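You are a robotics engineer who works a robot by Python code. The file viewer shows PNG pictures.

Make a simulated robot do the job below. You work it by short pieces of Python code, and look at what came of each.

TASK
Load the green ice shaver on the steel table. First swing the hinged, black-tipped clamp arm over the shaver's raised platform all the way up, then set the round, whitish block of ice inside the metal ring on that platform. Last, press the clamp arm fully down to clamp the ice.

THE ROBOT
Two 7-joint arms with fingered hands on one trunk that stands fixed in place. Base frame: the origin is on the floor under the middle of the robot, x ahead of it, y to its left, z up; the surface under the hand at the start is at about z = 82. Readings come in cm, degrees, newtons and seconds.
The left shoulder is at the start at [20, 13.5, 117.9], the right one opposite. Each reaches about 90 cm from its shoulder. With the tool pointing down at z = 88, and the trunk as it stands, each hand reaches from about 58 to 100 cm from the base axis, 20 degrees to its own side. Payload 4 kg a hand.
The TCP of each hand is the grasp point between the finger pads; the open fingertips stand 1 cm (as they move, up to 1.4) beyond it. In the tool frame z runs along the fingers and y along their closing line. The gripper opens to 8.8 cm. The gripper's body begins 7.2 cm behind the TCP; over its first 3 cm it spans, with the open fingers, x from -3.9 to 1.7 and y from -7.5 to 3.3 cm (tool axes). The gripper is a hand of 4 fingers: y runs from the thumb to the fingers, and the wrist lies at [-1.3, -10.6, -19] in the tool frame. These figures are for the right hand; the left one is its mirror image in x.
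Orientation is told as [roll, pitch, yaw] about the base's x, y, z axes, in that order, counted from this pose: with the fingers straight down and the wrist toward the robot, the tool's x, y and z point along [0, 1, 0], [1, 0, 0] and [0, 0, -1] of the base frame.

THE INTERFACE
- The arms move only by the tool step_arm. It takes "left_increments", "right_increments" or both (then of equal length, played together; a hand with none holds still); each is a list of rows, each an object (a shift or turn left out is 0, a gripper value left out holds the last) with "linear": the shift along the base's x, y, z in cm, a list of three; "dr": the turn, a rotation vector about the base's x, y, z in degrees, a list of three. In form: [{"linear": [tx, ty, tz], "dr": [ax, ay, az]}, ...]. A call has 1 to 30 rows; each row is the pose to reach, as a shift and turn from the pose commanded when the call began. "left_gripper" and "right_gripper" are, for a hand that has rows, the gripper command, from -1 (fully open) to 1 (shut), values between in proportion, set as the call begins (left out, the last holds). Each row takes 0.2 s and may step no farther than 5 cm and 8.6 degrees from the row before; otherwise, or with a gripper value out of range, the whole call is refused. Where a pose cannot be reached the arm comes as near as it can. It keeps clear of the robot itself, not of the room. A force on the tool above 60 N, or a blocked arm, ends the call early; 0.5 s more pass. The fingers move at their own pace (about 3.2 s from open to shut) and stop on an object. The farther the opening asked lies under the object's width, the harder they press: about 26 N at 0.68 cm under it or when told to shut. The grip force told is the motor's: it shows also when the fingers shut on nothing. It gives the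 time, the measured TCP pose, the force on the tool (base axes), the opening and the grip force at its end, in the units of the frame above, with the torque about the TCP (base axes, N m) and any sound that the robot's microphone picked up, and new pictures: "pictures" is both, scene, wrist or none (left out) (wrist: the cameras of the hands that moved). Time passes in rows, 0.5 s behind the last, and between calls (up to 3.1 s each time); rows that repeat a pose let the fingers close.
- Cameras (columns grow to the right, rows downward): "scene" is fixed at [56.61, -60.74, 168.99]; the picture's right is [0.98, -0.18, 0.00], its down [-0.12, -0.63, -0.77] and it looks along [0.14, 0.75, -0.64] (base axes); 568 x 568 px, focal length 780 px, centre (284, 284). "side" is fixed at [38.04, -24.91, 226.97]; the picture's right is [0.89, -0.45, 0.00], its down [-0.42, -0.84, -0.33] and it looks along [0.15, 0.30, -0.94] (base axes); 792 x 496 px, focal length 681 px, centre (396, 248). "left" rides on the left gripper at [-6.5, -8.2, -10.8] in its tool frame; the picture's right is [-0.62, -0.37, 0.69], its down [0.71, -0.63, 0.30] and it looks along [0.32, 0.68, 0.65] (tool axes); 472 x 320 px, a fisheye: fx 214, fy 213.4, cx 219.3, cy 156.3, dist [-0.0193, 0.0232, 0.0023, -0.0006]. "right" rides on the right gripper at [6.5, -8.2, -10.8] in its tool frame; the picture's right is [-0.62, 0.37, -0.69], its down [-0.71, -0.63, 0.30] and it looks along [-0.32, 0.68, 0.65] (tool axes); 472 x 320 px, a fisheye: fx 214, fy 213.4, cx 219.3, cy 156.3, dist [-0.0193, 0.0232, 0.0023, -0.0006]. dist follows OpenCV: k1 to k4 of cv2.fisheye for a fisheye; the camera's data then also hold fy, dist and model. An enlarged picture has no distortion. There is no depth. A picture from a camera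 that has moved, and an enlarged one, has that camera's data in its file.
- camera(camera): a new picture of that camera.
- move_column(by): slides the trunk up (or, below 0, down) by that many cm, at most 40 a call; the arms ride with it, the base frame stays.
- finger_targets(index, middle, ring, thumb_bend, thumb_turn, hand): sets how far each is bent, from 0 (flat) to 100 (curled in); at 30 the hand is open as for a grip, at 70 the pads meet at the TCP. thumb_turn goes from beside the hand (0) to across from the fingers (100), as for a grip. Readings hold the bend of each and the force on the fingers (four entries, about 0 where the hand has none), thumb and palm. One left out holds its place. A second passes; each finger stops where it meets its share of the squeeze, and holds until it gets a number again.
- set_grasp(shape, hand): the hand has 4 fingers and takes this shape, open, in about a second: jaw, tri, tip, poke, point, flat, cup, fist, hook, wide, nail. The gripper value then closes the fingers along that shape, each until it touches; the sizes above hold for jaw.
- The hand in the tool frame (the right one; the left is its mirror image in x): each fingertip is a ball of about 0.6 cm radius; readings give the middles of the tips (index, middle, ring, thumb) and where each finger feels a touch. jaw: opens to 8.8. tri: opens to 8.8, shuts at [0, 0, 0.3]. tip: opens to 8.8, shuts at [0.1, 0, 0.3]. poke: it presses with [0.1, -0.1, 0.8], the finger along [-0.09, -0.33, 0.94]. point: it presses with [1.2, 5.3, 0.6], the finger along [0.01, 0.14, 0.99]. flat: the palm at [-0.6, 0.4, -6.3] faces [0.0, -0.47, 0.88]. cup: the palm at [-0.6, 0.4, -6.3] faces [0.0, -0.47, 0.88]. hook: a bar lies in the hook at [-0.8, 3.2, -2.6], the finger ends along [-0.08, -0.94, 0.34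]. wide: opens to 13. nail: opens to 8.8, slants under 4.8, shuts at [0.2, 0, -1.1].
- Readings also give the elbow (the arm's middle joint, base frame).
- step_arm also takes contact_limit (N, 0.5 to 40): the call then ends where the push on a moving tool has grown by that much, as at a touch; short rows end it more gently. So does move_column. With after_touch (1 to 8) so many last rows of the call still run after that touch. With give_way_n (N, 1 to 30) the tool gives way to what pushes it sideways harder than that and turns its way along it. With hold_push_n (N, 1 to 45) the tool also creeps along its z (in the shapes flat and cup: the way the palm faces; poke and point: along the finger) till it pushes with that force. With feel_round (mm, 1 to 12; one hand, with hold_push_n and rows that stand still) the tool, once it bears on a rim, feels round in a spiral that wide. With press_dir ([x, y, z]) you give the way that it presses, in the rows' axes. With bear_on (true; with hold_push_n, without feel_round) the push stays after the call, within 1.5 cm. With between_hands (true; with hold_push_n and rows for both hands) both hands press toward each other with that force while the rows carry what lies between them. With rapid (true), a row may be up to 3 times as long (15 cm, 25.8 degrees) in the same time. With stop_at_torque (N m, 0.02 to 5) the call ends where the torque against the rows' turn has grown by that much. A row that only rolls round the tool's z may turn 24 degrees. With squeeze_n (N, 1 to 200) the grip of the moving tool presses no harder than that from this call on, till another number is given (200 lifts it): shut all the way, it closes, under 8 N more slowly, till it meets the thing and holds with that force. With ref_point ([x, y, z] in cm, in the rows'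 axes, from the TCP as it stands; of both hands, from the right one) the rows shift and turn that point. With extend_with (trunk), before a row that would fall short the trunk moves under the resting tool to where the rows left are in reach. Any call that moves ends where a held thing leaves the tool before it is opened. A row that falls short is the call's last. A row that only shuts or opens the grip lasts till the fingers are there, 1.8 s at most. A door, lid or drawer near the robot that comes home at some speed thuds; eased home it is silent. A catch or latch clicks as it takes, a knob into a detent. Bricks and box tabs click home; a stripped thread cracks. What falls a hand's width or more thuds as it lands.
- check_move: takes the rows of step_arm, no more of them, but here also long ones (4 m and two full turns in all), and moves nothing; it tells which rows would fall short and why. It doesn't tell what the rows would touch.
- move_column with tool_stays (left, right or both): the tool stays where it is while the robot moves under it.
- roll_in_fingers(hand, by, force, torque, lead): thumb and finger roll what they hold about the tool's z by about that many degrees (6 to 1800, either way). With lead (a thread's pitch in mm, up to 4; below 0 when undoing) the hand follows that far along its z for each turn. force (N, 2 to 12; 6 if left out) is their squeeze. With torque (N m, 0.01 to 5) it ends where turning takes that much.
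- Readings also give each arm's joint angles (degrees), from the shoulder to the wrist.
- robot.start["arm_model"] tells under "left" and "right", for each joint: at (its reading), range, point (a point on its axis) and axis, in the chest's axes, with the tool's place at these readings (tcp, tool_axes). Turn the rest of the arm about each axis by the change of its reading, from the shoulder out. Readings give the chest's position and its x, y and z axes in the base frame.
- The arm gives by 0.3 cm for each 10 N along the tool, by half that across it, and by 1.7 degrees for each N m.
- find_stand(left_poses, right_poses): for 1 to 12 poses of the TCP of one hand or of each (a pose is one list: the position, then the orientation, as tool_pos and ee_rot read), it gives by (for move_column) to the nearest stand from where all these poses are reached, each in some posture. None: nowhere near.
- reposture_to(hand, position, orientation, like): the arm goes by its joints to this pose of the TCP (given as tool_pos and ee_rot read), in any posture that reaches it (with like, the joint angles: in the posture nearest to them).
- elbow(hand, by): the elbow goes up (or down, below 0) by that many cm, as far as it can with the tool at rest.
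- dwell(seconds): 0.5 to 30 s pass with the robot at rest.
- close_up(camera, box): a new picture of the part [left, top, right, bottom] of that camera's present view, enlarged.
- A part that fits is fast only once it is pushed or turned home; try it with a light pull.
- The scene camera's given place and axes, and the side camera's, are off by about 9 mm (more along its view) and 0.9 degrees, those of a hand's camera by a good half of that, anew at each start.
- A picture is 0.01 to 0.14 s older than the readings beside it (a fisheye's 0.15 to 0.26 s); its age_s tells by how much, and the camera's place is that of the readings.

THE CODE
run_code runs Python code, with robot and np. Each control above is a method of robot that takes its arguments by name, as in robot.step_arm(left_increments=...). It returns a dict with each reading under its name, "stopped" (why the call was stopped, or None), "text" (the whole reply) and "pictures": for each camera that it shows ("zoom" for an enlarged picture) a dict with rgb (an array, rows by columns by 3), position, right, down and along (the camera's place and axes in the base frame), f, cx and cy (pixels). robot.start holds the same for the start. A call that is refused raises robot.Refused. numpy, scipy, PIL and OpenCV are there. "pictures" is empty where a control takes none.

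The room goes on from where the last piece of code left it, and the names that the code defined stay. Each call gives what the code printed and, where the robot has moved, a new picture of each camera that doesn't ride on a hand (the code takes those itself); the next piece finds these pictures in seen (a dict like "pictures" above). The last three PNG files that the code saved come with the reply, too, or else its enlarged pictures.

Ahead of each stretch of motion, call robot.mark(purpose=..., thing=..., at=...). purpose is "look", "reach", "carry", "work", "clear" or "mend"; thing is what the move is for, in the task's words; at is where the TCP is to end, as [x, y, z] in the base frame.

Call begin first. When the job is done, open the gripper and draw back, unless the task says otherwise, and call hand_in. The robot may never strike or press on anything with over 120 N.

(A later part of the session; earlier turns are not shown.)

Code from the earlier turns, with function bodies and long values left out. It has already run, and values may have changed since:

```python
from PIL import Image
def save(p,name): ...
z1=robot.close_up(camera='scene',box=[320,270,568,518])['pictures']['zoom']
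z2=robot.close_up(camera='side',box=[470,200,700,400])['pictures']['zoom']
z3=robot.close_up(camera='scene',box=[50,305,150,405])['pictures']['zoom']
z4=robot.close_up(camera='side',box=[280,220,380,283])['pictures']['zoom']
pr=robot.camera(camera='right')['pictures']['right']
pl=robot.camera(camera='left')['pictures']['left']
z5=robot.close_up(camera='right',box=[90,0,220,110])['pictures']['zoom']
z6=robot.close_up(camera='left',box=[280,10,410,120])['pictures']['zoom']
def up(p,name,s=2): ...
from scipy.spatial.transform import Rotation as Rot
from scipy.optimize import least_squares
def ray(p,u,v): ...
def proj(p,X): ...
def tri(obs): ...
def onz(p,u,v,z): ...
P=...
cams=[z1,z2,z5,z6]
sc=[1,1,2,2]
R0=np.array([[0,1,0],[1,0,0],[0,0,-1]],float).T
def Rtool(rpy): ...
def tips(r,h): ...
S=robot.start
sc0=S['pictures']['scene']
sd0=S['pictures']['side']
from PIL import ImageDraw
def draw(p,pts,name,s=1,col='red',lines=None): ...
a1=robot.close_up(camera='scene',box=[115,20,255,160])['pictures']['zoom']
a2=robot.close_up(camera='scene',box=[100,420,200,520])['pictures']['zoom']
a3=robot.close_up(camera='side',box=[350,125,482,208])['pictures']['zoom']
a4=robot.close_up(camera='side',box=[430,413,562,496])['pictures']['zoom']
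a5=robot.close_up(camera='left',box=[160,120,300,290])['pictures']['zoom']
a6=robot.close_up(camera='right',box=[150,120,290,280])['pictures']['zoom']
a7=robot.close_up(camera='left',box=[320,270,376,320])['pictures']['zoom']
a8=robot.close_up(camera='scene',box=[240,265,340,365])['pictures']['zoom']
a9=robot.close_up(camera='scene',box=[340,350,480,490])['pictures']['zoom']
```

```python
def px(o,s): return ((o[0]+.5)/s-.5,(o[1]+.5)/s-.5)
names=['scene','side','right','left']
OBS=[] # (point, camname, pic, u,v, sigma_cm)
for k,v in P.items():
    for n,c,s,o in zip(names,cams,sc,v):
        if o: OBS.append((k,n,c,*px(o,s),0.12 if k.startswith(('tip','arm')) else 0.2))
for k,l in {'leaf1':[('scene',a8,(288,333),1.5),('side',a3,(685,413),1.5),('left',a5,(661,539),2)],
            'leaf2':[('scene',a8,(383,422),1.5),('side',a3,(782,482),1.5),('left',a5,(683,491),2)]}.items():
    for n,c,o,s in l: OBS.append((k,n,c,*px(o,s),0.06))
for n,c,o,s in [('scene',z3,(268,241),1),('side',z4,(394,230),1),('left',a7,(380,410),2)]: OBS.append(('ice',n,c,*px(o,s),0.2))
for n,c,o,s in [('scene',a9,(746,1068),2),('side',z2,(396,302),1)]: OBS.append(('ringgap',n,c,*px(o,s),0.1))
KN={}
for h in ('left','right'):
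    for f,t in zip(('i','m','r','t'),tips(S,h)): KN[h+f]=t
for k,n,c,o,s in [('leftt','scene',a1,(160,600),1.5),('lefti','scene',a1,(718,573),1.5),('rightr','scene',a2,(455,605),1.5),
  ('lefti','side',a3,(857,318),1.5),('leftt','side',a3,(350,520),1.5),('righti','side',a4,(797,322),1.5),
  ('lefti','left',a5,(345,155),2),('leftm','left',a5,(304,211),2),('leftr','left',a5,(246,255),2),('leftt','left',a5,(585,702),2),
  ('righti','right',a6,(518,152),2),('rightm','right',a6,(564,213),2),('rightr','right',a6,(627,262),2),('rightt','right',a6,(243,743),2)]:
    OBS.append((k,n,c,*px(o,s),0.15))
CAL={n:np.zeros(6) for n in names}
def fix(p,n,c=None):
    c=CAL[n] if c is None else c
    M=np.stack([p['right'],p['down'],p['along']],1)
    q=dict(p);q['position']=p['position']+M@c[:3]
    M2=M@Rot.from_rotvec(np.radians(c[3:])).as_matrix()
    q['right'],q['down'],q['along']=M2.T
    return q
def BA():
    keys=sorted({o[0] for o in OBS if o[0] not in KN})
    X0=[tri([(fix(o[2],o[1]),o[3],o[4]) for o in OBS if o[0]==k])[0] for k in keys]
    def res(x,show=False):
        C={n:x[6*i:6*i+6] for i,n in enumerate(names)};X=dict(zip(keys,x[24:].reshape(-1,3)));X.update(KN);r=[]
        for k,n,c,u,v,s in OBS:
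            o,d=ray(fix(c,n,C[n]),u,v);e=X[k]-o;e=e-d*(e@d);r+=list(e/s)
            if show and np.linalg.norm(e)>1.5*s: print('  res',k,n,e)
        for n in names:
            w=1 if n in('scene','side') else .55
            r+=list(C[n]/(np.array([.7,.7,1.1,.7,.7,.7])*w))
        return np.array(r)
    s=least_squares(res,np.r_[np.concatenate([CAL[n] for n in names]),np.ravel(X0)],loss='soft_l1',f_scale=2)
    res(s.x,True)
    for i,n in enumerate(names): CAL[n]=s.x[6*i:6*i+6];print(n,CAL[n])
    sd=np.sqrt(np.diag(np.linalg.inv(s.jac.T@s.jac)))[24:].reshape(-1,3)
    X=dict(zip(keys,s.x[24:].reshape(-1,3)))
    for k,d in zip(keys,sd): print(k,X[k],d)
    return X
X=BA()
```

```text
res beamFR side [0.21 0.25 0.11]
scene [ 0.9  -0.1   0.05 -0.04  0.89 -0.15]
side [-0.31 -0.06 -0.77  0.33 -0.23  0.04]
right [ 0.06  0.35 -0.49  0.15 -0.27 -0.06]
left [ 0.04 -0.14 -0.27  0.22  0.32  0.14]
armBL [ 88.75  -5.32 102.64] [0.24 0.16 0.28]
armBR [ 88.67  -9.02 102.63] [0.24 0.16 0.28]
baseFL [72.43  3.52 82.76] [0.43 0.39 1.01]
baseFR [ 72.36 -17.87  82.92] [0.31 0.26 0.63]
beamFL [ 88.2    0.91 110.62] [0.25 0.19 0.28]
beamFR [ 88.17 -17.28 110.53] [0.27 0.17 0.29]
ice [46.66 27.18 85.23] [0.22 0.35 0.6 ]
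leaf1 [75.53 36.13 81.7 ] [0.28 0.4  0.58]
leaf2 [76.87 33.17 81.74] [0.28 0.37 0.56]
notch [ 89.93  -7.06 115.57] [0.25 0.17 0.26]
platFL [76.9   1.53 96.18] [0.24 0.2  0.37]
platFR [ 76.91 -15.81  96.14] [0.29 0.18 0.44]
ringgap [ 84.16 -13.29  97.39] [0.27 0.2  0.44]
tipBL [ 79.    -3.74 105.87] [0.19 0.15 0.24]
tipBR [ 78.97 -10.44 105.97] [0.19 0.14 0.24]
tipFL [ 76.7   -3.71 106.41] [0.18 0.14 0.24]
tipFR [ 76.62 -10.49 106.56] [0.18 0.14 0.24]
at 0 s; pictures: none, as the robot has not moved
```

```python
Z1,Z2,Z3,Z4,Z5,Z6=fix(z1,'scene'),fix(z2,'side'),fix(z3,'scene'),fix(z4,'side'),fix(z5,'right'),fix(z6,'left')
A7,A9=fix(a7,'left'),fix(a9,'scene')
SD,SC=fix(sd0,'side'),fix(sc0,'scene')
def circ(c,r,n=60,ax='z'):
    t=np.linspace(0,2*np.pi,n)
    if ax=='z': return np.array(c)+np.stack([r*np.cos(t),r*np.sin(t),0*t],1)
    return np.array(c)+np.stack([r*np.cos(t),0*t,r*np.sin(t)],1)
def fitcirc(obs,x0):
    def res(x): return [np.linalg.norm(onz(p,*px(o,s),x[2])[:2]-x[:2])-x[3] for p,l,s in obs for o in l]
    s=least_squares(res,x0);return s.x,np.std(s.fun)
print('ice top',fitcirc([(Z3,[(107,255),(122,210),(157,173),(245,133),(300,128),(352,136),(395,157),(422,190),(431,230)],1),
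 (Z4,[(246,235),(254,187),(280,144),(320,110),(367,91),(417,89),(464,102),(505,131),(533,171)],1),
 (A7,[(165,292),(168,358),(194,432),(243,509),(311,579),(393,634),(476,660),(552,657),(604,620),(627,553)],2)],[46.6,27,85.5,4]))
print('ice bot',fitcirc([(Z3,[(437,320),(424,363),(392,400),(345,425)],1),
 (Z4,[(543,290),(524,343),(487,378),(440,399),(390,403),(343,391),(304,362)],1),
 (A7,[(315,172),(380,184),(452,217),(519,272),(575,342)],2)],[46.6,27,82,4]))
print('ring outer',fitcirc([(A9,[(161,690),(174,800),(232,908),(332,1000),(462,1068),(600,1101),(745,1100),(1050,790),(188,590)],2),
 (Z2,[(276,235),(283,270),(310,298),(350,314),(396,307),(425,280),(436,240),(350,163),(315,172)],1),
 (Z5,[(351,595),(362,650),(400,705),(460,752),(530,776),(585,768),(613,730),(614,680),(400,536),(365,555)],2),
 (Z6,[(160,690),(172,733),(215,754),(275,753),(340,728),(395,680),(415,625),(400,580),(175,640)],2)],[84.2,-7.15,97,6.5]))
print('ring inner',fitcirc([(A9,[(230,690),(245,790),(290,870),(365,945),(480,1005),(605,1036),(742,1033)],2),
 (Z2,[(286,235),(294,267),(318,291),(352,303),(392,297),(417,273),(425,240),(352,173)],1),
 (Z5,[(375,600),(385,645),(420,695),(470,735),(530,756),(575,750),(595,715)],2),
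 (Z6,[(176,690),(186,720),(220,737),(272,736),(330,712),(380,668),(396,620)],2)],[84.2,-7.15,97,5.5]))
print('wheel hub',tri([(Z1,483,415),(Z2,552,297)]))
print('crank base',tri([(Z1,272,442),(Z2,445,357),(Z5,*px((735,797),2)),(Z6,*px((522,238),2))]))
print('crank end',tri([(Z1,324,543),(Z2,486,412),(Z5,*px((853,838),2)),(Z6,*px((642,92),2))]))
print('beam bottom FL',tri([(Z5,*px((517,310),2)),(Z6,*px((40,645),2)),(Z1,271,130)]))
print('pad',tri([(Z5,*px((575,615),2)),(Z1,240,345)]))
# shelf edge
PR,PL=fix(pr,'right'),fix(pl,'left')
for z in (130,140,150,160,170): print(z,onz(SD,500,0,z),onz(SD,792,430,z))
for u,v in [(360,20),(400,80),(420,140),(320,5),(365,80),(385,150)]:
    o,d=ray(PR,u,v);print((u,v),[o+d*(x-o[0])/d[0] for x in (75,80,100)])
print('wall',onz(SC,400,268,82),onz(SD,700,430,82))
```

```text
ice top (array([46.7 , 27.19, 85.34,  4.25]), np.float64(0.03295023574076397))
ice bot (array([46.71, 27.17, 81.69,  4.  ]), np.float64(0.024350141548462684))
ring outer (array([84.24, -7.17, 96.87,  6.39]), np.float64(0.13347211745281723))
ring inner (array([84.14, -7.2 , 97.16,  5.43]), np.float64(0.09881515689718924))
wheel hub (array([ 90.57, -19.  , 108.42]), [0.058248240371411034, 0.05824824037146271])
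crank base (array([ 81.02, -19.25, 107.87]), [0.8482923663343004, 0.4023780824637719, 1.7816717658833312, 0.8701182566406636])
crank end (array([ 81.38, -24.05, 109.13]), [0.1408352182739079, 0.1792168567398441, 0.14910229531531938, 0.20908187047488364])
beam bottom FL (array([ 88.76,   1.05, 107.05]), [0.06922432928351856, 0.392976433303612, 0.340641480016269])
pad (array([ 84.08,  -8.98, 102.6 ]), [0.005586580876752964, 0.0055865808767291015])
130 [ 89.79  39.53 130.  ] [ 90.06 -42.14 130.  ]
140 [ 84.46  32.93 140.  ] [ 84.7  -40.38 140.  ]
150 [ 79.13  26.33 150.  ] [ 79.34 -38.62 150.  ]
160 [ 73.79  19.73 160.  ] [ 73.98 -36.86 160.  ]
170 [ 68.46  13.13 170.  ] [ 68.62 -35.1  170.  ]
(360, 20) [array([ 75.  , -26.63, 143.52]), array([ 80.  , -27.41, 144.34]), array([100.  , -30.51, 147.63])]
(400, 80) [array([ 75.  , -37.45, 145.5 ]), array([ 80.  , -39.86, 146.62]), array([100. , -49.5, 151.1])]
(420, 140) [array([ 75.  , -49.92, 146.37]), array([ 80.  , -54.22, 147.62]), array([100.  , -71.41, 152.63])]
(320, 5) [array([ 75.  , -22.13, 139.59]), array([ 80.  , -22.23, 139.82]), array([100.  , -22.61, 140.72])]
(365, 80) [array([ 75.  , -35.08, 140.  ]), array([ 80.  , -37.14, 140.28]), array([100.  , -45.35, 141.44])]
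(385, 150) [array([ 75.  , -49.27, 139.08]), array([ 80.  , -53.47, 139.23]), array([100.  , -70.27, 139.83])]
wall [99.34 41.36 82.  ] [ 98.8  -42.09  82.  ]
at 0 s; pictures: none, as the robot has not moved
```

```python
from scipy.spatial.transform import Slerp
from scipy.interpolate import CubicSpline, PchipInterpolator
CMD={h:[np.array(S[h+'_tool_pos'],float),Rot.from_euler('xyz',S[h+'_ee_rot'],degrees=True)] for h in ('left','right')}
def E(r,p,y): return Rot.from_euler('xyz',[r,p,y],degrees=True)
def rows_from(h,poses):
    p0,r0=CMD[h]
    return [{'linear':[float(a) for a in (np.array(p)-p0)],'dr':[float(a) for a in (r*r0.inv()).as_rotvec(degrees=True)]} for p,r in poses]
def path(h,wps,vmax=3.5,wmax=6.5,n=None,start=None):
    # smooth path through waypoints [(pos,Rot)], eased at both ends
    W=[tuple(start or CMD[h])]+[(np.array(p,float),r) for p,r in wps]
    d=[max(np.linalg.norm(b[0]-a[0])/vmax,np.degrees((b[1]*a[1].inv()).magnitude())/wmax,1e-3) for a,b in zip(W,W[1:])]
    s=np.r_[0,np.cumsum(d)]
    f=PchipInterpolator(s,np.array([w[0] for w in W]));sl=Slerp(s,Rot.concatenate([w[1] for w in W]))
    n=n or int(np.ceil(s[-1]))+2
    v=np.ones(n);
    if n>=5: v[0]=v[-1]=.35;v[1]=v[-2]=.75
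    t=np.cumsum(v)/v.sum()*s[-1];t[-1]=s[-1];t=np.minimum(t,s[-1])
    return [(f(a),sl(a)) for a in t]
HINGE=np.array([88.7,-7.15,102.05])
def armpt(th,r,off,H=None):
    H=HINGE if H is None else H;t=np.radians(th)
    return H+r*np.array([-np.cos(t),0,np.sin(t)])+off*np.array([np.sin(t),0,np.cos(t)])
TIPL=np.array([1.2,5.22,0.0])
for pit,yaw in [(-65,0),(-65,15),(-60,20)]:
    R=E(0,pit,yaw);M=R.as_matrix()@R0
    ps=[(armpt(18,17,-2.0)-M@TIPL,R),(armpt(18,11.3,-2.0)-M@TIPL,R)]+[(armpt(t,11.3,-1.2)-M@TIPL,R) for t in (30,45,60,75,90)]
    print(pit,yaw,[p for p,_ in ps]);print(robot.check_move(right_increments=rows_from('right',ps))['text'])
print('pitcher base',onz(SC,160,278,82),onz(SD,339,171,82))
print('pitcher top',[onz(SC,153,216,z) for z in (92,95,98)])
print('red bowl',tri([(PR,121,210),(SD,502,472)]))
```

```text
-65 0 [array([ 69.71,  -8.35, 100.67]), array([75.13, -8.35, 98.91]), array([ 76.11,  -8.35, 101.93]), array([ 77.66,  -8.35, 104.46]), array([ 79.8 ,  -8.35, 106.51]), array([ 82.41,  -8.35, 107.92]), array([ 85.29,  -8.35, 108.62])]
right hand would fall short: row 1, 2, 3, 4, 5, 6, 7 (row 1: joint 4 at its end (1 is at the shoulder); short by 26.2 cm and 45.0 degrees; another posture of the arm reaches the last pose; with extend_with the robot looks for a place from which the rows are in reach)
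right fingertips at the last pose, as now bent (base frame): [[87.5, -7.8, 113.0], [87.6, -9.2, 113.1], [87.4, -10.6, 113.2], [83.2, -8.3, 104.1]]
-65 15 [array([ 70.09,  -8.88, 100.67]), array([75.51, -8.88, 98.91]), array([ 76.49,  -8.88, 101.93]), array([ 78.04,  -8.88, 104.46]), array([ 80.19,  -8.88, 106.51]), array([ 82.8 ,  -8.88, 107.92]), array([ 85.68,  -8.88, 108.62])]
right hand would fall short: row 1, 2, 3, 4 (row 1: joint 4 at its end (1 is at the shoulder); short by 24.8 cm and 44.0 degrees; another posture of the arm reaches the last pose; with extend_with the robot looks for a place from which the rows are in reach)
right fingertips at the last pose, as now bent (base frame): [[87.7, -7.8, 113.0], [88.2, -9.1, 113.1], [88.3, -10.5, 113.2], [83.7, -9.4, 104.1]]
-60 20 [array([ 69.87,  -9.17, 100.88]), array([75.29, -9.17, 99.12]), array([ 76.27,  -9.17, 102.14]), array([ 77.82,  -9.17, 104.67]), array([ 79.97,  -9.17, 106.72]), array([ 82.57,  -9.17, 108.13]), array([ 85.46,  -9.17, 108.83])]
right hand would fall short: row 1, 2 (row 1: joint 4 at its end (1 is at the shoulder); short by 22.7 cm and 39.0 degrees; another posture of the arm reaches the last pose; with extend_with the robot looks for a place from which the rows are in reach)
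right fingertips at the last pose, as now bent (base frame): [[87.7, -7.8, 113.0], [88.3, -9.0, 113.1], [88.5, -10.4, 113.2], [83.2, -9.9, 104.5]]
pitcher base [57.17 46.03 82.  ] [57.03 45.26 82.  ]
pitcher top [array([57.2, 50.6, 92. ]), array([57.21, 46.26, 95.  ]), array([57.22, 41.92, 98.  ])]
red bowl (array([ 57.35, -31.02,  85.88]), [0.28421713512763597, 0.2842171351276551])
at 0 s; pictures: scene, side
```

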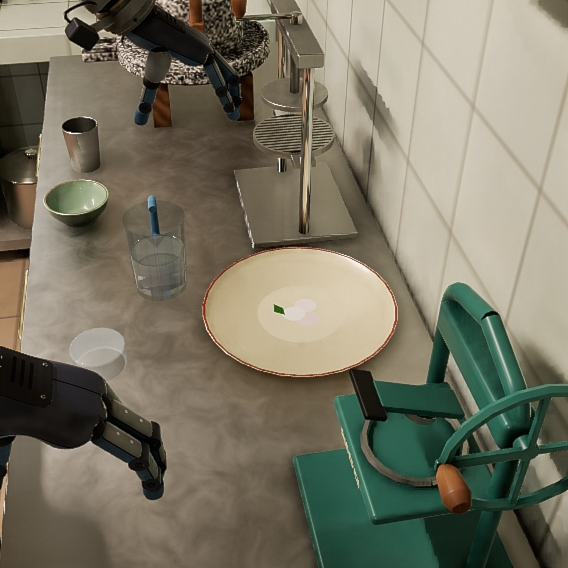

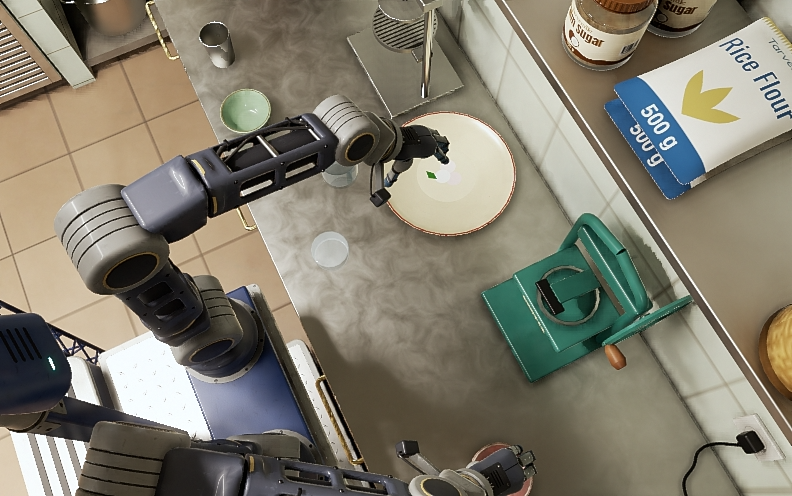

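```python
AM=S['arm_model']
def fk(h,q,chest=None):
    m=AM[h];chest=np.array(S['chest position']) if chest is None else np.array(chest)
    R=np.eye(3);t=np.zeros(3);pts=[]
    for i in range(7):
        a=np.array(m['axis'][i]);a=a/np.linalg.norm(a);p=np.array(m['point'][i])
        pts.append(R@p+t+chest)
        Ri=Rot.from_rotvec(a*np.radians(q[i]-m['at'][i])).as_matrix()
        t=t+R@(p-Ri@p);R=R@Ri
    return R@np.array(m['tcp'])+t+chest,R@np.array(m['tool_axes']).T,np.array(pts)
def ik(h,p,R,q0,chest=None):
    M=R.as_matrix()@R0;rg=np.array(AM[h]['range'])
    def res(q):
        a,b,_=fk(h,q,chest);return np.r_[a-p,Rot.from_matrix(b@M.T).as_rotvec(degrees=True)*.5,(q-q0)*.01]
    s=least_squares(res,np.clip(q0,rg[:,0]+.01,rg[:,1]-.01),bounds=(rg[:,0],rg[:,1]));return s.x,np.linalg.norm(s.fun[:6])
def sim(h,ps,q0,chest=None,every=1):
    q=np.array(q0,float)
    for i,(p,R) in enumerate(ps):
        q,e=ik(h,p,R,q,chest);pts=fk(h,q,chest)[2]
        if i%every==0 or i==len(ps)-1: print(i,np.round(p,1),np.round(q).astype(int),'err %.1f'%e,'elb',np.round(pts[3]),'wr',np.round(pts[5]),'d %.0f'%np.linalg.norm(pts[5]-pts[1]))
    return q
for pit,yaw in [(-58,20)]:
    R=E(0,pit,yaw);M=R.as_matrix()@R0
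    pre=armpt(18,16.5,-2.2)-M@TIPL
    ps=path('right',[([65,-20,117],E(0,-22,10)),(pre,R)])
    sim('right',ps,S['right_joint angles'])
    ps+= [(armpt(18,11.3,-2.0)-M@TIPL,R)]+[(armpt(t,11.3,-1.2)-M@TIPL,R) for t in (30,45,60,75,90)]
    print(robot.check_move(right_increments=rows_from('right',ps))['text'])
```

```text
0 [ 51.6 -27.6 126.5] [ 25 -14 -10 126  30  40 -54] err 0.0 elb [ 15. -12. 154.] wr [ 41. -29. 145.] d 38
1 [ 53.9 -26.7 125.5] [ 22 -12 -10 127  36  35 -59] err 0.0 elb [ 16. -13. 154.] wr [ 42. -28. 144.] d 37
2 [ 56.8 -25.4 124. ] [ 18  -9 -11 128  47  30 -68] err 0.0 elb [ 18. -14. 154.] wr [ 44. -28. 141.] d 36
3 [ 59.5 -24.1 122.4] [ 15  -5 -12 130  64  26 -84] err 0.0 elb [ 20. -14. 154.] wr [ 46. -27. 139.] d 36
4 [ 61.8 -22.7 120.6] [  14   -1  -11  132   85   24 -105] err 0.0 elb [ 23. -15. 154.] wr [ 47. -26. 136.] d 35
5 [ 63.7 -21.3 118.7] [  12    3  -10  133  105   27 -125] err 0.0 elb [ 25. -15. 154.] wr [ 48. -25. 133.] d 34
6 [ 65.2 -19.8 116.7] [  10    7  -11  135  122   33 -142] err 0.0 elb [ 28. -16. 153.] wr [ 49. -24. 130.] d 33
7 [ 66.4 -18.2 114.5] [   9   13  -11  138  134   44 -155] err 0.0 elb [ 31. -16. 152.] wr [ 49. -23. 126.] d 31
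8 [ 67.5 -16.6 112.2] [   8   20  -11  140  142   56 -163] err 0.0 elb [ 36. -16. 150.] wr [ 49. -22. 122.] d 31
9 [ 68.6 -14.9 109.6] [   7   29   -9  140  147   70 -169] err 0.0 elb [ 40. -17. 148.] wr [ 49. -22. 117.] d 30
10 [ 69.4 -13.1 106.9] [   4   38  -11  139  151   83 -172] err 0.0 elb [ 45. -16. 144.] wr [ 50. -20. 112.] d 31
11 [ 69.9 -11.3 104. ] [  -2   49  -14  137  154   97 -172] err 0.0 elb [ 49. -13. 139.] wr [ 50. -19. 107.] d 32
12 [ 70.1  -9.9 101.7] [  -5   56  -15  134  158  106 -172] err 0.0 elb [ 52. -12. 135.] wr [ 50. -18. 104.] d 34
13 [ 70.1  -9.2 100.6] [  -6   60  -15  132  159  110 -172] err 0.0 elb [ 53. -11. 133.] wr [ 50. -18. 102.] d 35
every row is in reach
right fingertips at the last pose, as now bent (base frame): [[87.7, -7.8, 113.0], [88.3, -9.0, 113.1], [88.5, -10.4, 113.2], [82.9, -10.0, 104.7]]
at 0 s; pictures: scene, side
```

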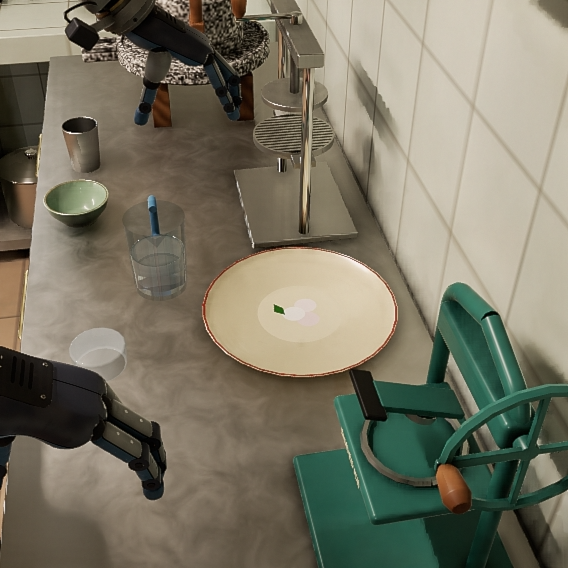

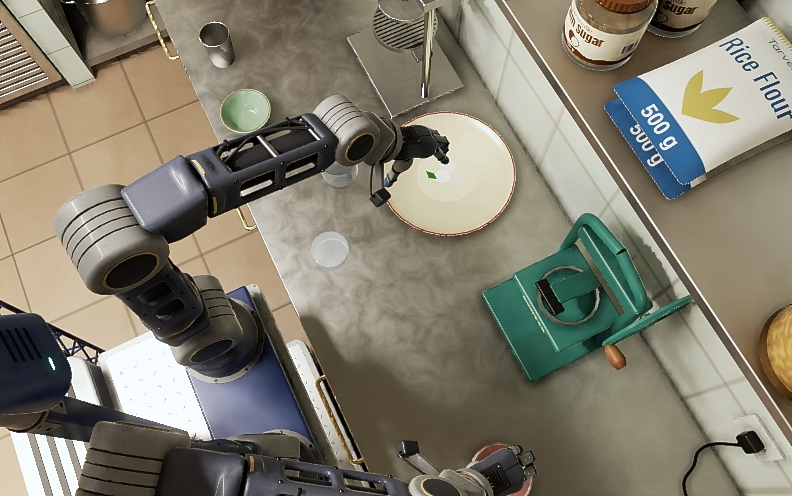

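```python
TIPF=np.array([-0.9,8.9,-1.6])
for pit,yaw in [(0,0),(-8,0),(-8,15),(0,25)]:
    R=E(0,pit,yaw);M=R.as_matrix()@R0
    pre=armpt(18,17,-2.0)-M@TIPF
    ps=path('right',[(pre,R)])
    ps+= [(armpt(18,11.3,-2.2)-M@TIPF,R)]+[(armpt(t,11.3,-1.2)-M@TIPF,R) for t in (30,45,60,75,90)]
    print(pit,yaw);sim('right',ps,S['right_joint angles'],every=2)
    print(robot.check_move(right_increments=rows_from('right',ps))['text'])
```

```text
0 0
0 [ 50.9 -27.2 126.2] [ 26 -15  -9 127  28  40 -52] err 0.0 elb [ 14. -11. 154.] wr [ 40. -29. 145.] d 37
2 [ 53.  -23.5 122.2] [ 23 -13  -3 133  30  30 -49] err 0.0 elb [ 16. -12. 154.] wr [ 42. -25. 141.] d 34
4 [ 55.5 -19.3 117.7] [ 18  -8   2 137  34  18 -46] err 0.0 elb [ 19. -13. 154.] wr [ 45. -21. 137.] d 32
6 [ 58.  -15.  113.1] [ 13   0   8 139  40   5 -45] err 0.0 elb [ 24. -14. 154.] wr [ 47. -16. 132.] d 31
8 [ 60.4 -10.7 108.6] [ 12  10  16 138  42  -7 -40] err 0.0 elb [ 30. -15. 153.] wr [ 50. -12. 128.] d 31
10 [ 62.6  -7.  104.6] [  6  20  18 135  45 -16 -39] err 0.0 elb [ 36. -14. 151.] wr [ 52.  -8. 124.] d 33
12 [ 68.4  -6.2 101.8] [  2  29  14 125  47 -15 -42] err 0.0 elb [ 41. -14. 148.] wr [ 58.  -8. 121.] d 38
14 [ 71.   -6.2 107.6] [-24  25 -19 118  53   3 -43] err 0.1 elb [ 37.  -7. 149.] wr [ 60.  -8. 127.] d 42
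16 [ 75.7  -6.2 111.1] [-33  30 -34 106  46  16 -32] err 0.0 elb [ 38.  -4. 148.] wr [ 65.  -8. 130.] d 47
17 [ 78.6  -6.2 111.8] [-33  34 -36  99  45  20 -30] err 0.0 elb [ 40.  -3. 146.] wr [ 68.  -8. 131.] d 50
every row is in reach
right fingertips at the last pose, as now bent (base frame): [[83.5, -5.7, 111.6], [83.6, -7.1, 111.5], [83.6, -8.5, 111.8], [73.6, -6.2, 111.7]]
-8 0
0 [ 50.9 -27.3 126.2] [ 26 -15  -9 127  28  40 -52] err 0.0 elb [ 14. -11. 154.] wr [ 40. -29. 145.] d 37
2 [ 52.9 -23.9 122.4] [ 22 -14  -5 133  33  29 -52] err 0.0 elb [ 15. -12. 154.] wr [ 42. -25. 141.] d 34
4 [ 55.2 -20.  118. ] [ 15  -9  -3 139  43  16 -56] err 0.0 elb [ 18. -13. 154.] wr [ 44. -21. 136.] d 31
6 [ 57.5 -16.1 113.7] [  6  -2  -2 142  92   6 -99] err 0.3 elb [ 22. -14. 154.] wr [ 46. -17. 132.] d 30
8 [ 59.8 -12.3 109.3] [ -25    8  -26  143  164   14 -163] err 0.0 elb [ 28. -11. 153.] wr [ 47. -14. 127.] d 29
10 [ 62.1  -8.4 105. ] [ -43   22  -39  141  164   24 -152] err 0.0 elb [ 34.  -4. 150.] wr [ 49. -10. 122.] d 30
12 [ 63.3  -6.2 102.6] [ -48   31  -43  139  164   28 -145] err 0.0 elb [ 36.   0. 148.] wr [ 50.  -8. 120.] d 31
14 [ 69.7  -6.2 103.8] [ -39   32  -36  127  157   20 -140] err 0.0 elb [ 38.  -1. 147.] wr [ 57.  -8. 121.] d 37
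16 [ 73.4  -6.2 108.4] [ -31   27  -27  118  150    9 -137] err 0.0 elb [ 38.  -5. 148.] wr [ 60.  -8. 126.] d 41
18 [ 78.9  -6.2 110.5] [ -16   30  -11  105  147   -1 -139] err 0.0 elb [ 40.  -8. 147.] wr [ 66.  -8. 128.] d 47
every row is in reach
right fingertips at the last pose, as now bent (base frame): [[83.7, -5.7, 111.1], [83.9, -7.1, 111.0], [83.8, -8.5, 111.3], [73.9, -6.2, 109.8]]
-8 15
0 [ 50.9 -27.3 126.1] [ 25 -15  -9 127  29  40 -53] err 0.0 elb [ 14. -12. 154.] wr [ 40. -29. 145.] d 37
2 [ 53.1 -24.  121.9] [ 20 -12  -8 133  36  30 -58] err 0.0 elb [ 16. -13. 154.] wr [ 42. -26. 141.] d 34
4 [ 55.6 -20.2 117.2] [ 12  -6  -8 138  56  19 -75] err 0.0 elb [ 19. -14. 154.] wr [ 44. -23. 136.] d 31
6 [ 58.2 -16.3 112.4] [   7    2   -6  141   99   15 -116] err 0.1 elb [ 25. -15. 154.] wr [ 46. -20. 130.] d 30
8 [ 60.7 -12.5 107.6] [  -6   13  -13  141  136   21 -150] err 0.0 elb [ 31. -13. 152.] wr [ 49. -16. 125.] d 30
10 [ 62.9  -9.2 103.4] [ -13   23  -15  139  149   30 -159] err 0.0 elb [ 37. -11. 150.] wr [ 51. -14. 121.] d 31
12 [ 68.7  -8.5 100.6] [ -12   32  -13  129  148   29 -157] err 0.0 elb [ 42. -10. 147.] wr [ 56. -13. 118.] d 36
14 [ 71.3  -8.5 106.4] [  -4   26   -4  122  136   17 -146] err 0.0 elb [ 39. -12. 149.] wr [ 59. -13. 124.] d 39
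16 [ 76.1  -8.5 109.8] [  15   28   19  111  123    3 -139] err 0.0 elb [ 40. -17. 148.] wr [ 64. -13. 127.] d 45
17 [ 79.   -8.5 110.5] [  22   33   30  104  124   -4 -143] err 0.0 elb [ 41. -20. 146.] wr [ 67. -13. 128.] d 48
every row is in reach
right fingertips at the last pose, as now bent (base frame): [[83.5, -6.7, 111.1], [84.0, -8.0, 111.0], [84.3, -9.4, 111.3], [74.2, -9.7, 109.8]]
0 25
0 [ 50.9 -27.4 126.2] [ 25 -15  -9 127  29  41 -53] err 0.0 elb [ 15. -12. 154.] wr [ 40. -29. 145.] d 37
2 [ 53.1 -24.3 122.2] [ 21 -11  -8 131  35  33 -59] err 0.0 elb [ 17. -13. 154.] wr [ 43. -27. 141.] d 35
4 [ 55.7 -20.8 117.7] [ 15  -5  -6 135  46  25 -70] err 0.0 elb [ 20. -14. 154.] wr [ 45. -24. 137.] d 33
6 [ 58.2 -17.3 113.1] [ 12   3  -3 136  66  20 -89] err 0.0 elb [ 25. -15. 154.] wr [ 48. -21. 132.] d 33
8 [ 60.8 -13.8 108.6] [  11   12    2  135   91   17 -115] err 0.0 elb [ 31. -15. 152.] wr [ 51. -19. 128.] d 33
10 [ 63.  -10.7 104.6] [   4   21   -1  132  110   18 -134] err 0.0 elb [ 36. -15. 150.] wr [ 54. -16. 124.] d 34
12 [ 68.8 -10.1 101.8] [   4   30    1  121  107   17 -131] err 0.0 elb [ 41. -15. 147.] wr [ 60. -16. 121.] d 40
14 [ 71.4 -10.1 107.6] [ -4  26  -8 114  75  21 -95] err 0.0 elb [ 39. -13. 149.] wr [ 62. -16. 127.] d 43
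16 [ 76.2 -10.1 111.1] [-10  29 -17 102  60  28 -77] err 0.0 elb [ 41. -11. 148.] wr [ 67. -16. 130.] d 49
17 [ 79.1 -10.1 111.8] [-11  33 -19  95  57  32 -71] err 0.0 elb [ 42. -10. 146.] wr [ 70. -16. 131.] d 52
every row is in reach
right fingertips at the last pose, as now bent (base frame): [[83.2, -7.5, 111.6], [83.9, -8.7, 111.5], [84.5, -10.0, 111.8], [74.5, -12.2, 111.7]]
at 0 s; pictures: scene, side
```

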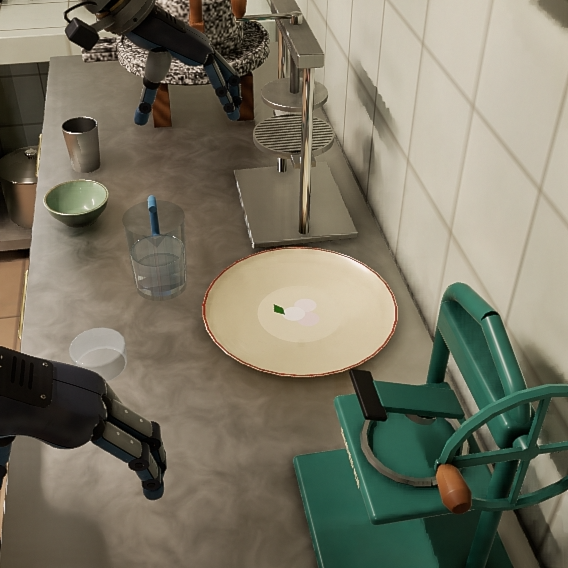

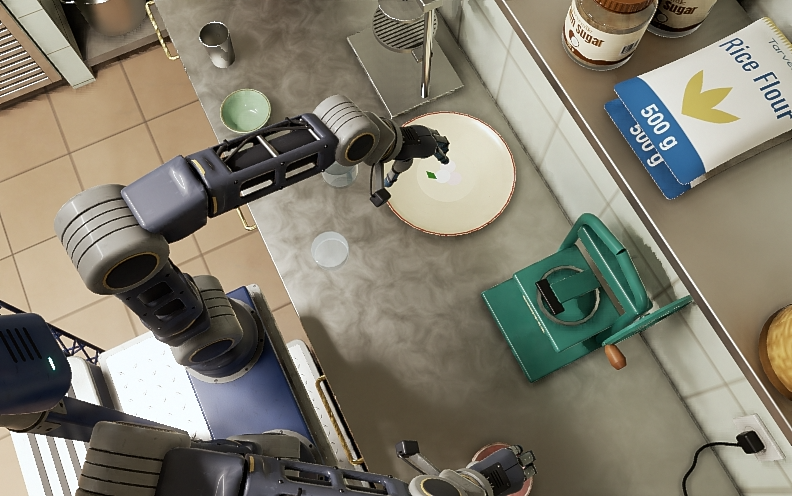

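```python
robot.mark(purpose='reach',thing='black-tipped clamp arm',at=[68.4,-6.2,101.6])
r=robot.set_grasp(shape='flat',hand='right')
print(r['right_fingertips'],r['right_bend'])
TIPF=np.array(r['right_fingertips'][1])
LAST={}
def go(right=None,left=None,**kw):
    a={}
    if right: a['right_increments']=rows_from('right',right)
    if left: a['left_increments']=rows_from('left',left)
    r=robot.step_arm(**a,**kw)
    for h,ps in (('right',right),('left',left)):
        if not ps: continue
        if r['stopped'] or 'hold_push_n' in kw or 'give_way_n' in kw: CMD[h]=[np.array(r[h+'_tool_pos'],float),E(*r[h+'_ee_rot'])]
        else: CMD[h]=[np.array(ps[-1][0],float),ps[-1][1]]
    LAST.update(r);print(r['text']);return r
R=E(0,0,0);M=R.as_matrix()@R0
pre=armpt(18,16,-2.3)-M@TIPF
print(pre)
if TIPF[1]>7.5:
    r=go(right=path('right',[(pre,R)]),pictures='wrist')
    pr=r['pictures']['right'];up(pr,'pr.png')
```

```text
[[0.8, 7.79, -1.74], [-0.92, 8.53, -1.25], [-2.71, 7.85, -1.67], [4.18, 4.2, -3.72]] [1.0, 4.0, 3.0, 32.0, 14.0]
[ 64.24  -6.23 103.56]
t: 4.3
left_tool_pos: [62.26, 17.63, 127.91]
left_ee_rot: [0.0, 0.1, 0.0]
left_ft_force: [0.3, 0.4, -0.6]
left_moment: [-0.01, -0.03, 0.01]
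left_width: 8.74
left_grasp_force: 0.1
left_shape: jaw
left_bend: [30.0, 30.0, 30.0, 30.0, 97.0]
left_finger forces: [0.0, 0.0, 0.0, 0.0, 0.1, 0.1]
left_fingertips: [[-0.48, 4.93, 0.2], [0.85, 4.95, 0.29], [2.28, 4.96, -0.03], [0.08, -4.99, 0.12]]
left_joint angles: [2.3, -5.0, -6.8, 114.5, 8.8, 34.3, -14.9]
left_elbow: [20.31, 14.06, 153.97]
right_tool_pos: [64.25, -6.18, 103.66]
right_ee_rot: [0.0, 0.1, 0.0]
right_ft_force: [-0.2, -1.2, 0.7]
right_moment: [-0.01, -0.02, 0.0]
right_width: 0.0
right_grasp_force: 0.0
right_shape: flat
right_bend: [0.0, 0.0, 0.0, 32.0, 0.0]
right_finger forces: [0.1, 0.0, 0.1, 0.1, 0.0, 0.0]
right_fingertips: [[0.98, 8.06, -2.1], [-0.93, 8.87, -1.71], [-2.78, 8.18, -2.02], [3.41, 4.71, -3.9]]
right_joint angles: [6.0, 23.1, 18.6, 132.3, 48.0, -16.8, -42.1]
right_elbow: [37.58, -14.16, 149.75]
right joints allow a turn about the tool's z of: [330.0, -240.0]
trunk travel left (down, up): [-63.4, 13.6]
chest position: [20.15, -0.01, 117.83]
chest axes: [[1.0, 0.0001, -0.0013], [-0.0001, 1.0, -0.0001], [0.0013, 0.0001, 1.0]]
at 4 s; pictures: scene, side, pr.png
```

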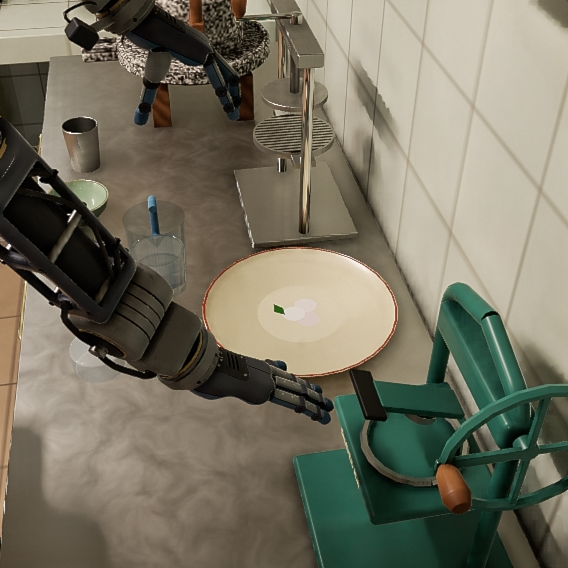

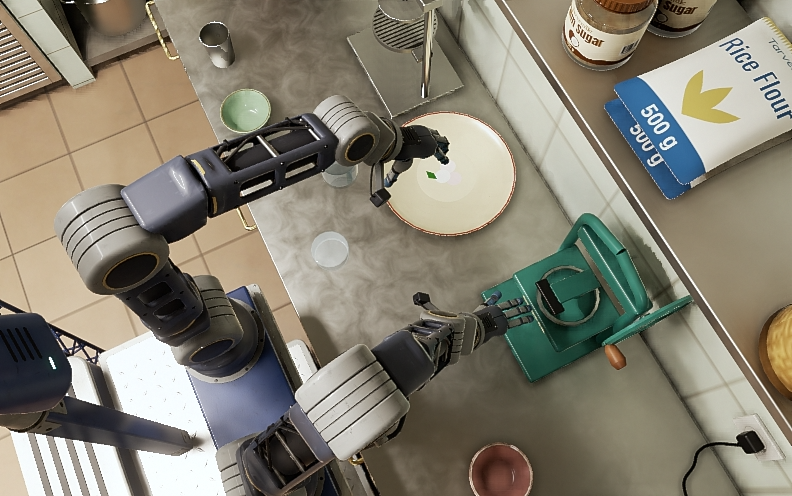

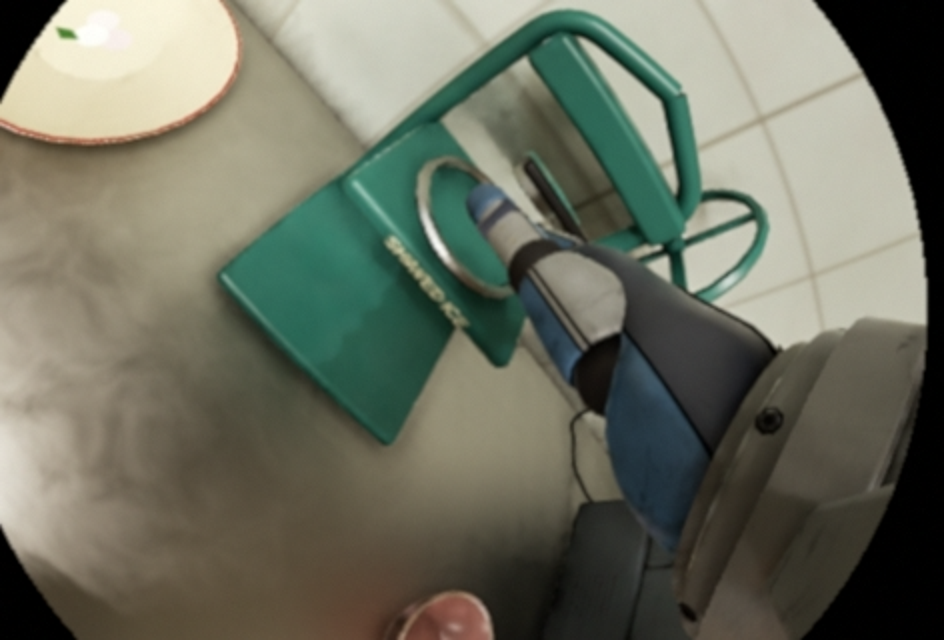

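```python
TIPF=np.array(LAST['right_fingertips'][1])
allp=np.array(list(X.values()))
b1=robot.close_up(camera='right',box=[225,55,315,145])['pictures']['zoom']; draw(fix(b1,'right'),np.r_[allp,tips(LAST,'right')],'b1.png',2)
b2=robot.close_up(camera='scene',box=[270,330,410,470])['pictures']['zoom']; draw(fix(b2,'scene'),np.r_[allp,tips(LAST,'right')],'b2.png',1.5)
b3=robot.close_up(camera='left',box=[310,30,400,120])['pictures']['zoom']; draw(fix(b3,'left'),np.r_[allp,tips(LAST,'right')],'b3.png',2)
print(tips(LAST,'right'))
```

```text
[[ 72.31  -5.2  105.75]
 [ 73.12  -7.11 105.35]
 [ 72.43  -8.96 105.67]
 [ 68.97  -2.77 107.55]]
at 4 s; pictures: b1.png, b2.png, b3.png
```

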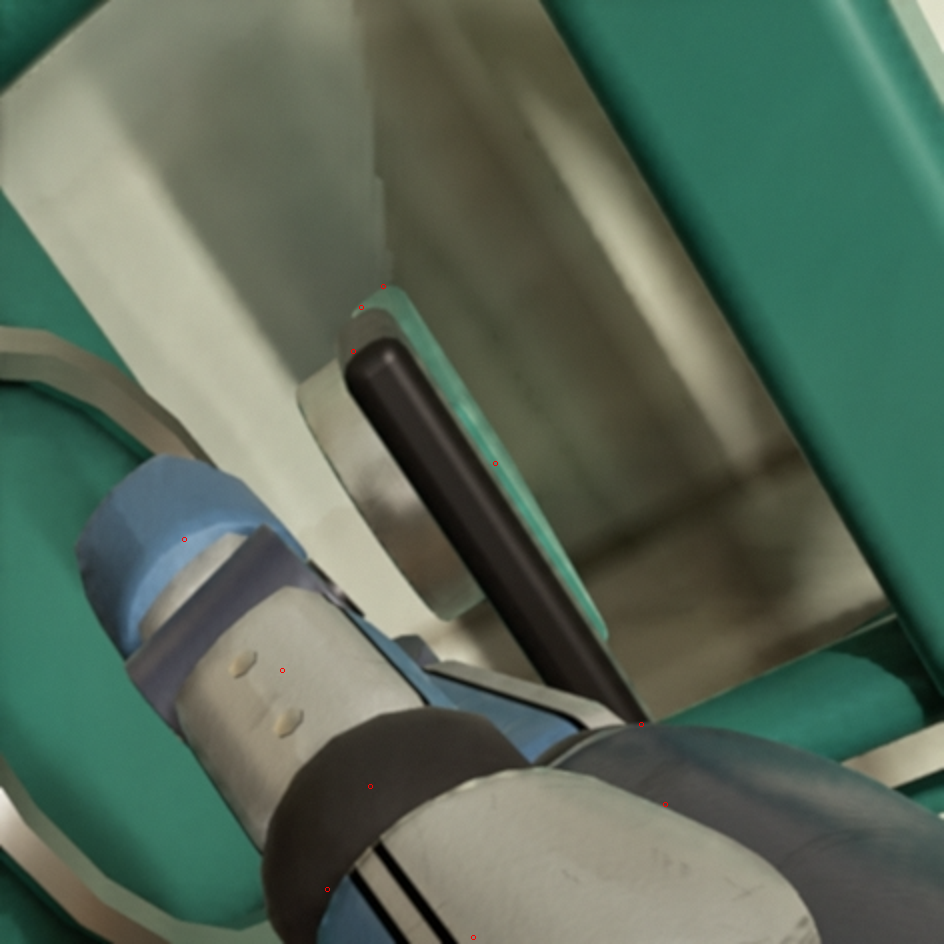

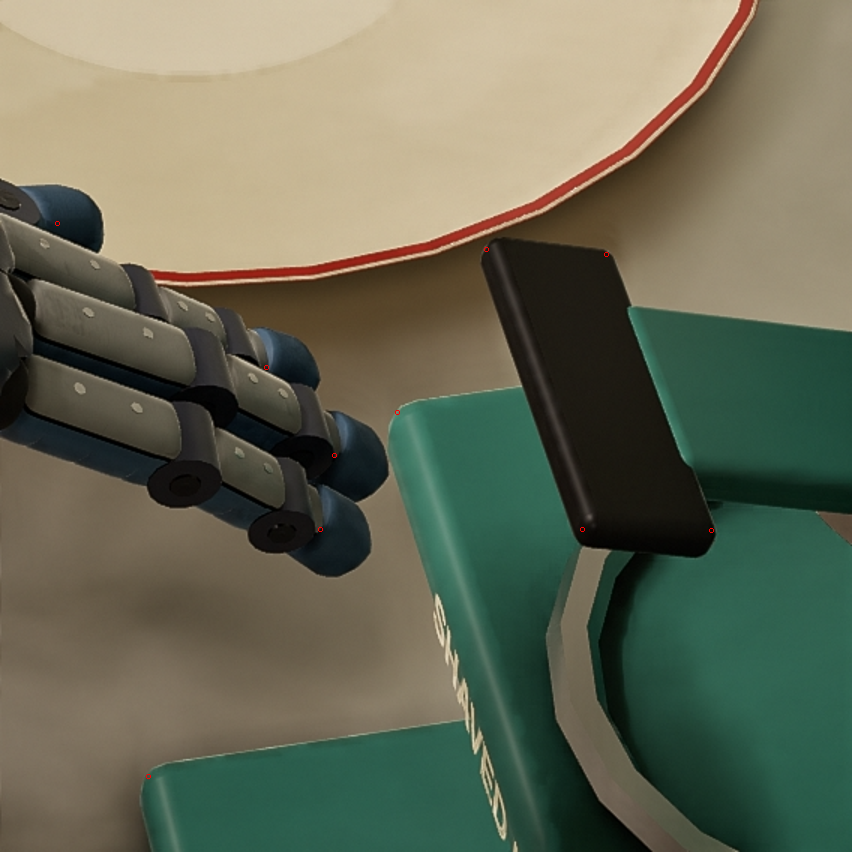

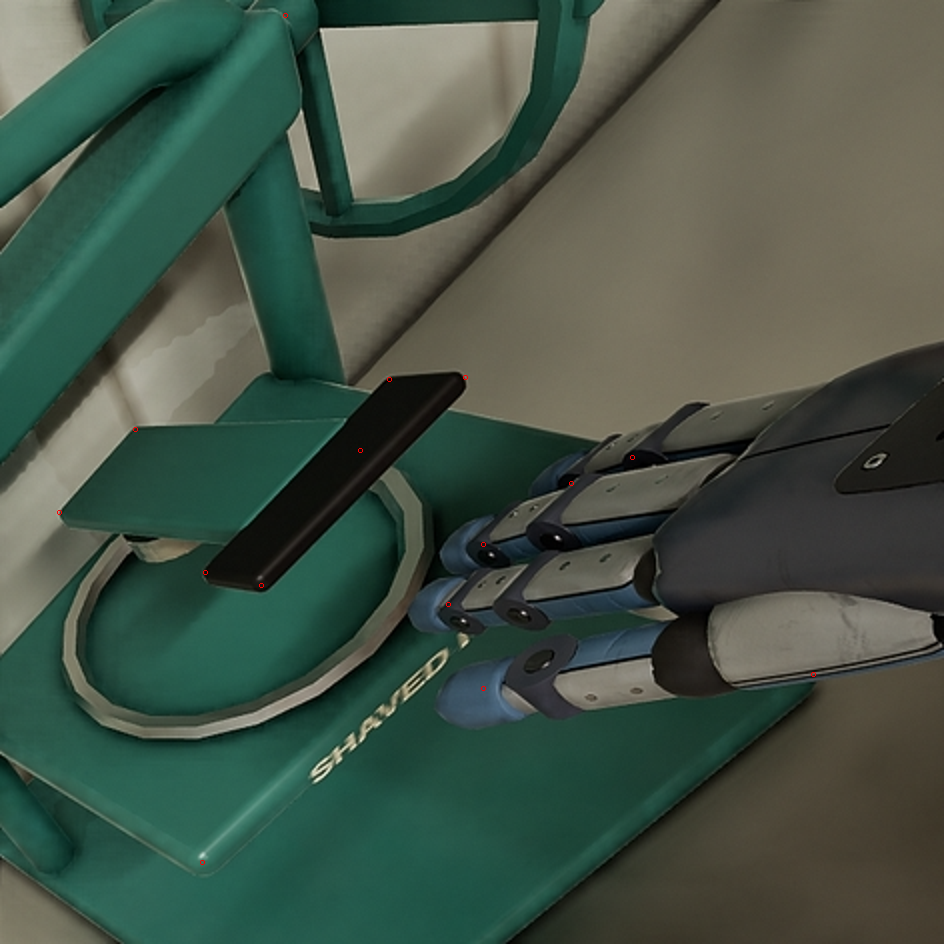

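```python
for f,t in zip(('i','m','r','t'),tips(LAST,'right')): KN['r2'+f]=t
for k,n,c,o,s,sg in [('tipFL','right',b1,(392,347),2,.1),('tipBL','right',b1,(370,313),2,.12),
 ('platFL','right',pr,(348,181),2,.2),('platFR','right',pr,(502,361),2,.2),('baseFL','right',pr,(223,276),2,.25),('baseFR','right',pr,(387,440),2,.25),
 ('notch','right',pr,(679,96),2,.3),('leaf1','right',pr,(55,27),2,.25),('leaf2','right',pr,(79,38),2,.25),
 ('r2i','scene',b2,(283,362),1.5,.2),('r2m','scene',b2,(350,455),1.5,.2),('r2r','scene',b2,(333,535),1.5,.2),('r2t','scene',b2,(62,225),1.5,.2),
 ('r2i','left',b3,(438,604),2,.2),('r2m','left',b3,(468,550),2,.2),('r2t','left',b3,(475,695),2,.2)]:
    OBS.append((k,n,c,*px(o,s),sg))
X=BA()
```

```text
res beamFR side [0.19 0.25 0.1 ]
  res tipFL right [-0.05  0.03 -0.15]
  res baseFR right [-0.22 -0.34  0.08]
scene [ 0.95  0.07  0.23  0.1   0.81 -0.02]
side [-0.13 -0.08 -0.72  0.31 -0.33  0.14]
right [ 0.02  0.35 -0.62  0.07 -0.2  -0.03]
left [ 0.07 -0.18 -0.43  0.22  0.31  0.22]
armBL [ 88.54  -5.38 102.8 ] [0.15 0.11 0.18]
armBR [ 88.46  -9.08 102.78] [0.15 0.11 0.18]
baseFL [72.14  3.28 83.4 ] [0.33 0.24 0.7 ]
baseFR [ 72.3  -17.81  82.85] [0.23 0.22 0.5 ]
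beamFL [ 88.02   0.82 110.73] [0.2  0.15 0.22]
beamFR [ 87.96 -17.32 110.65] [0.2  0.14 0.22]
ice [46.58 27.08 85.58] [0.17 0.3  0.51]
leaf1 [75.33 35.94 82.08] [0.19 0.26 0.37]
leaf2 [76.66 33.   82.13] [0.19 0.24 0.36]
notch [ 89.77  -7.15 115.61] [0.19 0.13 0.18]
platFL [76.75  1.52 96.25] [0.18 0.13 0.25]
platFR [ 76.88 -15.79  96.05] [0.21 0.15 0.28]
ringgap [ 83.92 -13.33  97.6 ] [0.17 0.16 0.33]
tipBL [ 78.83  -3.8  106.01] [0.12 0.09 0.13]
tipBR [ 78.79 -10.48 106.1 ] [0.12 0.1  0.16]
tipFL [ 76.48  -3.83 106.73] [0.11 0.08 0.13]
tipFR [ 76.45 -10.53 106.7 ] [0.12 0.1  0.16]
at 4 s; pictures: none, as the robot has not moved
```

```python
HINGE=np.array([88.35,-7.2,102.25])
R=E(0,0,0);M=R.as_matrix()@R0
ps=[(armpt(18.6,rr,o)-M@TIPF,R) for rr,o in ((14.3,-2.1),(12.8,-2.3),(11.7,-2.2))]+[(armpt(t,11.4,-1.2)-M@TIPF,R) for t in np.linspace(19,58,7)]
robot.mark(purpose='work',thing='black-tipped clamp arm',at=[float(a) for a in ps[-1][0]])
r=go(right=ps,contact_limit=18)
b2=robot.close_up(camera='scene',box=[330,270,500,440])['pictures']['zoom']; draw(fix(b2,'scene'),tips(LAST,'right'),'b2.png',1.5)
b3=robot.close_up(camera='left',box=[290,5,390,105])['pictures']['zoom']; draw(fix(b3,'left'),tips(LAST,'right'),'b3.png',2)
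```

```text
t: 9.8
left_tool_pos: [62.26, 17.64, 127.9]
left_ee_rot: [0.0, 0.1, 0.0]
left_ft_force: [-0.8, -0.1, 0.3]
left_moment: [-0.05, 0.0, -0.03]
left_width: 8.74
left_grasp_force: 0.1
left_shape: jaw
left_bend: [30.0, 30.0, 30.0, 30.0, 97.0]
left_finger forces: [0.0, 0.1, 0.1, 0.0, 0.0, 0.0]
left_fingertips: [[-0.48, 4.93, 0.2], [0.85, 4.95, 0.29], [2.28, 4.96, -0.03], [0.08, -4.99, 0.12]]
left_joint angles: [2.3, -5.0, -6.8, 114.5, 8.8, 34.3, -14.9]
left_elbow: [20.31, 14.06, 153.97]
right_tool_pos: [72.4, -6.31, 109.6]
right_ee_rot: [0.0, 0.2, 0.0]
right_ft_force: [-1.8, 0.0, -0.1]
right_moment: [0.02, 0.02, 0.02]
right_width: 0.0
right_grasp_force: 0.2
right_shape: flat
right_bend: [0.0, 0.0, 0.0, 32.0, 0.0]
right_finger forces: [0.0, 2.0, 0.0, 0.0, 0.0, 0.0]
right_fingertips: [[0.98, 8.06, -2.1], [-0.81, 9.14, -2.22], [-2.72, 8.19, -1.98], [3.41, 4.71, -3.9]]
right_touch: [-, [-0.84, 9.47, -2.68], -, -]
right_joint angles: [-37.3, 27.4, -36.7, 113.7, 60.0, 12.2, -46.7]
right_elbow: [36.52, -3.61, 148.76]
right joints allow a turn about the tool's z of: [180.0, -200.0]
trunk travel left (down, up): [-63.4, 13.6]
chest position: [20.15, 0.0, 117.83]
chest axes: [[1.0, 0.0, -0.0013], [0.0, 1.0, -0.0001], [0.0013, 0.0001, 1.0]]
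at 10 s; pictures: scene, side, b2.png, b3.png
```

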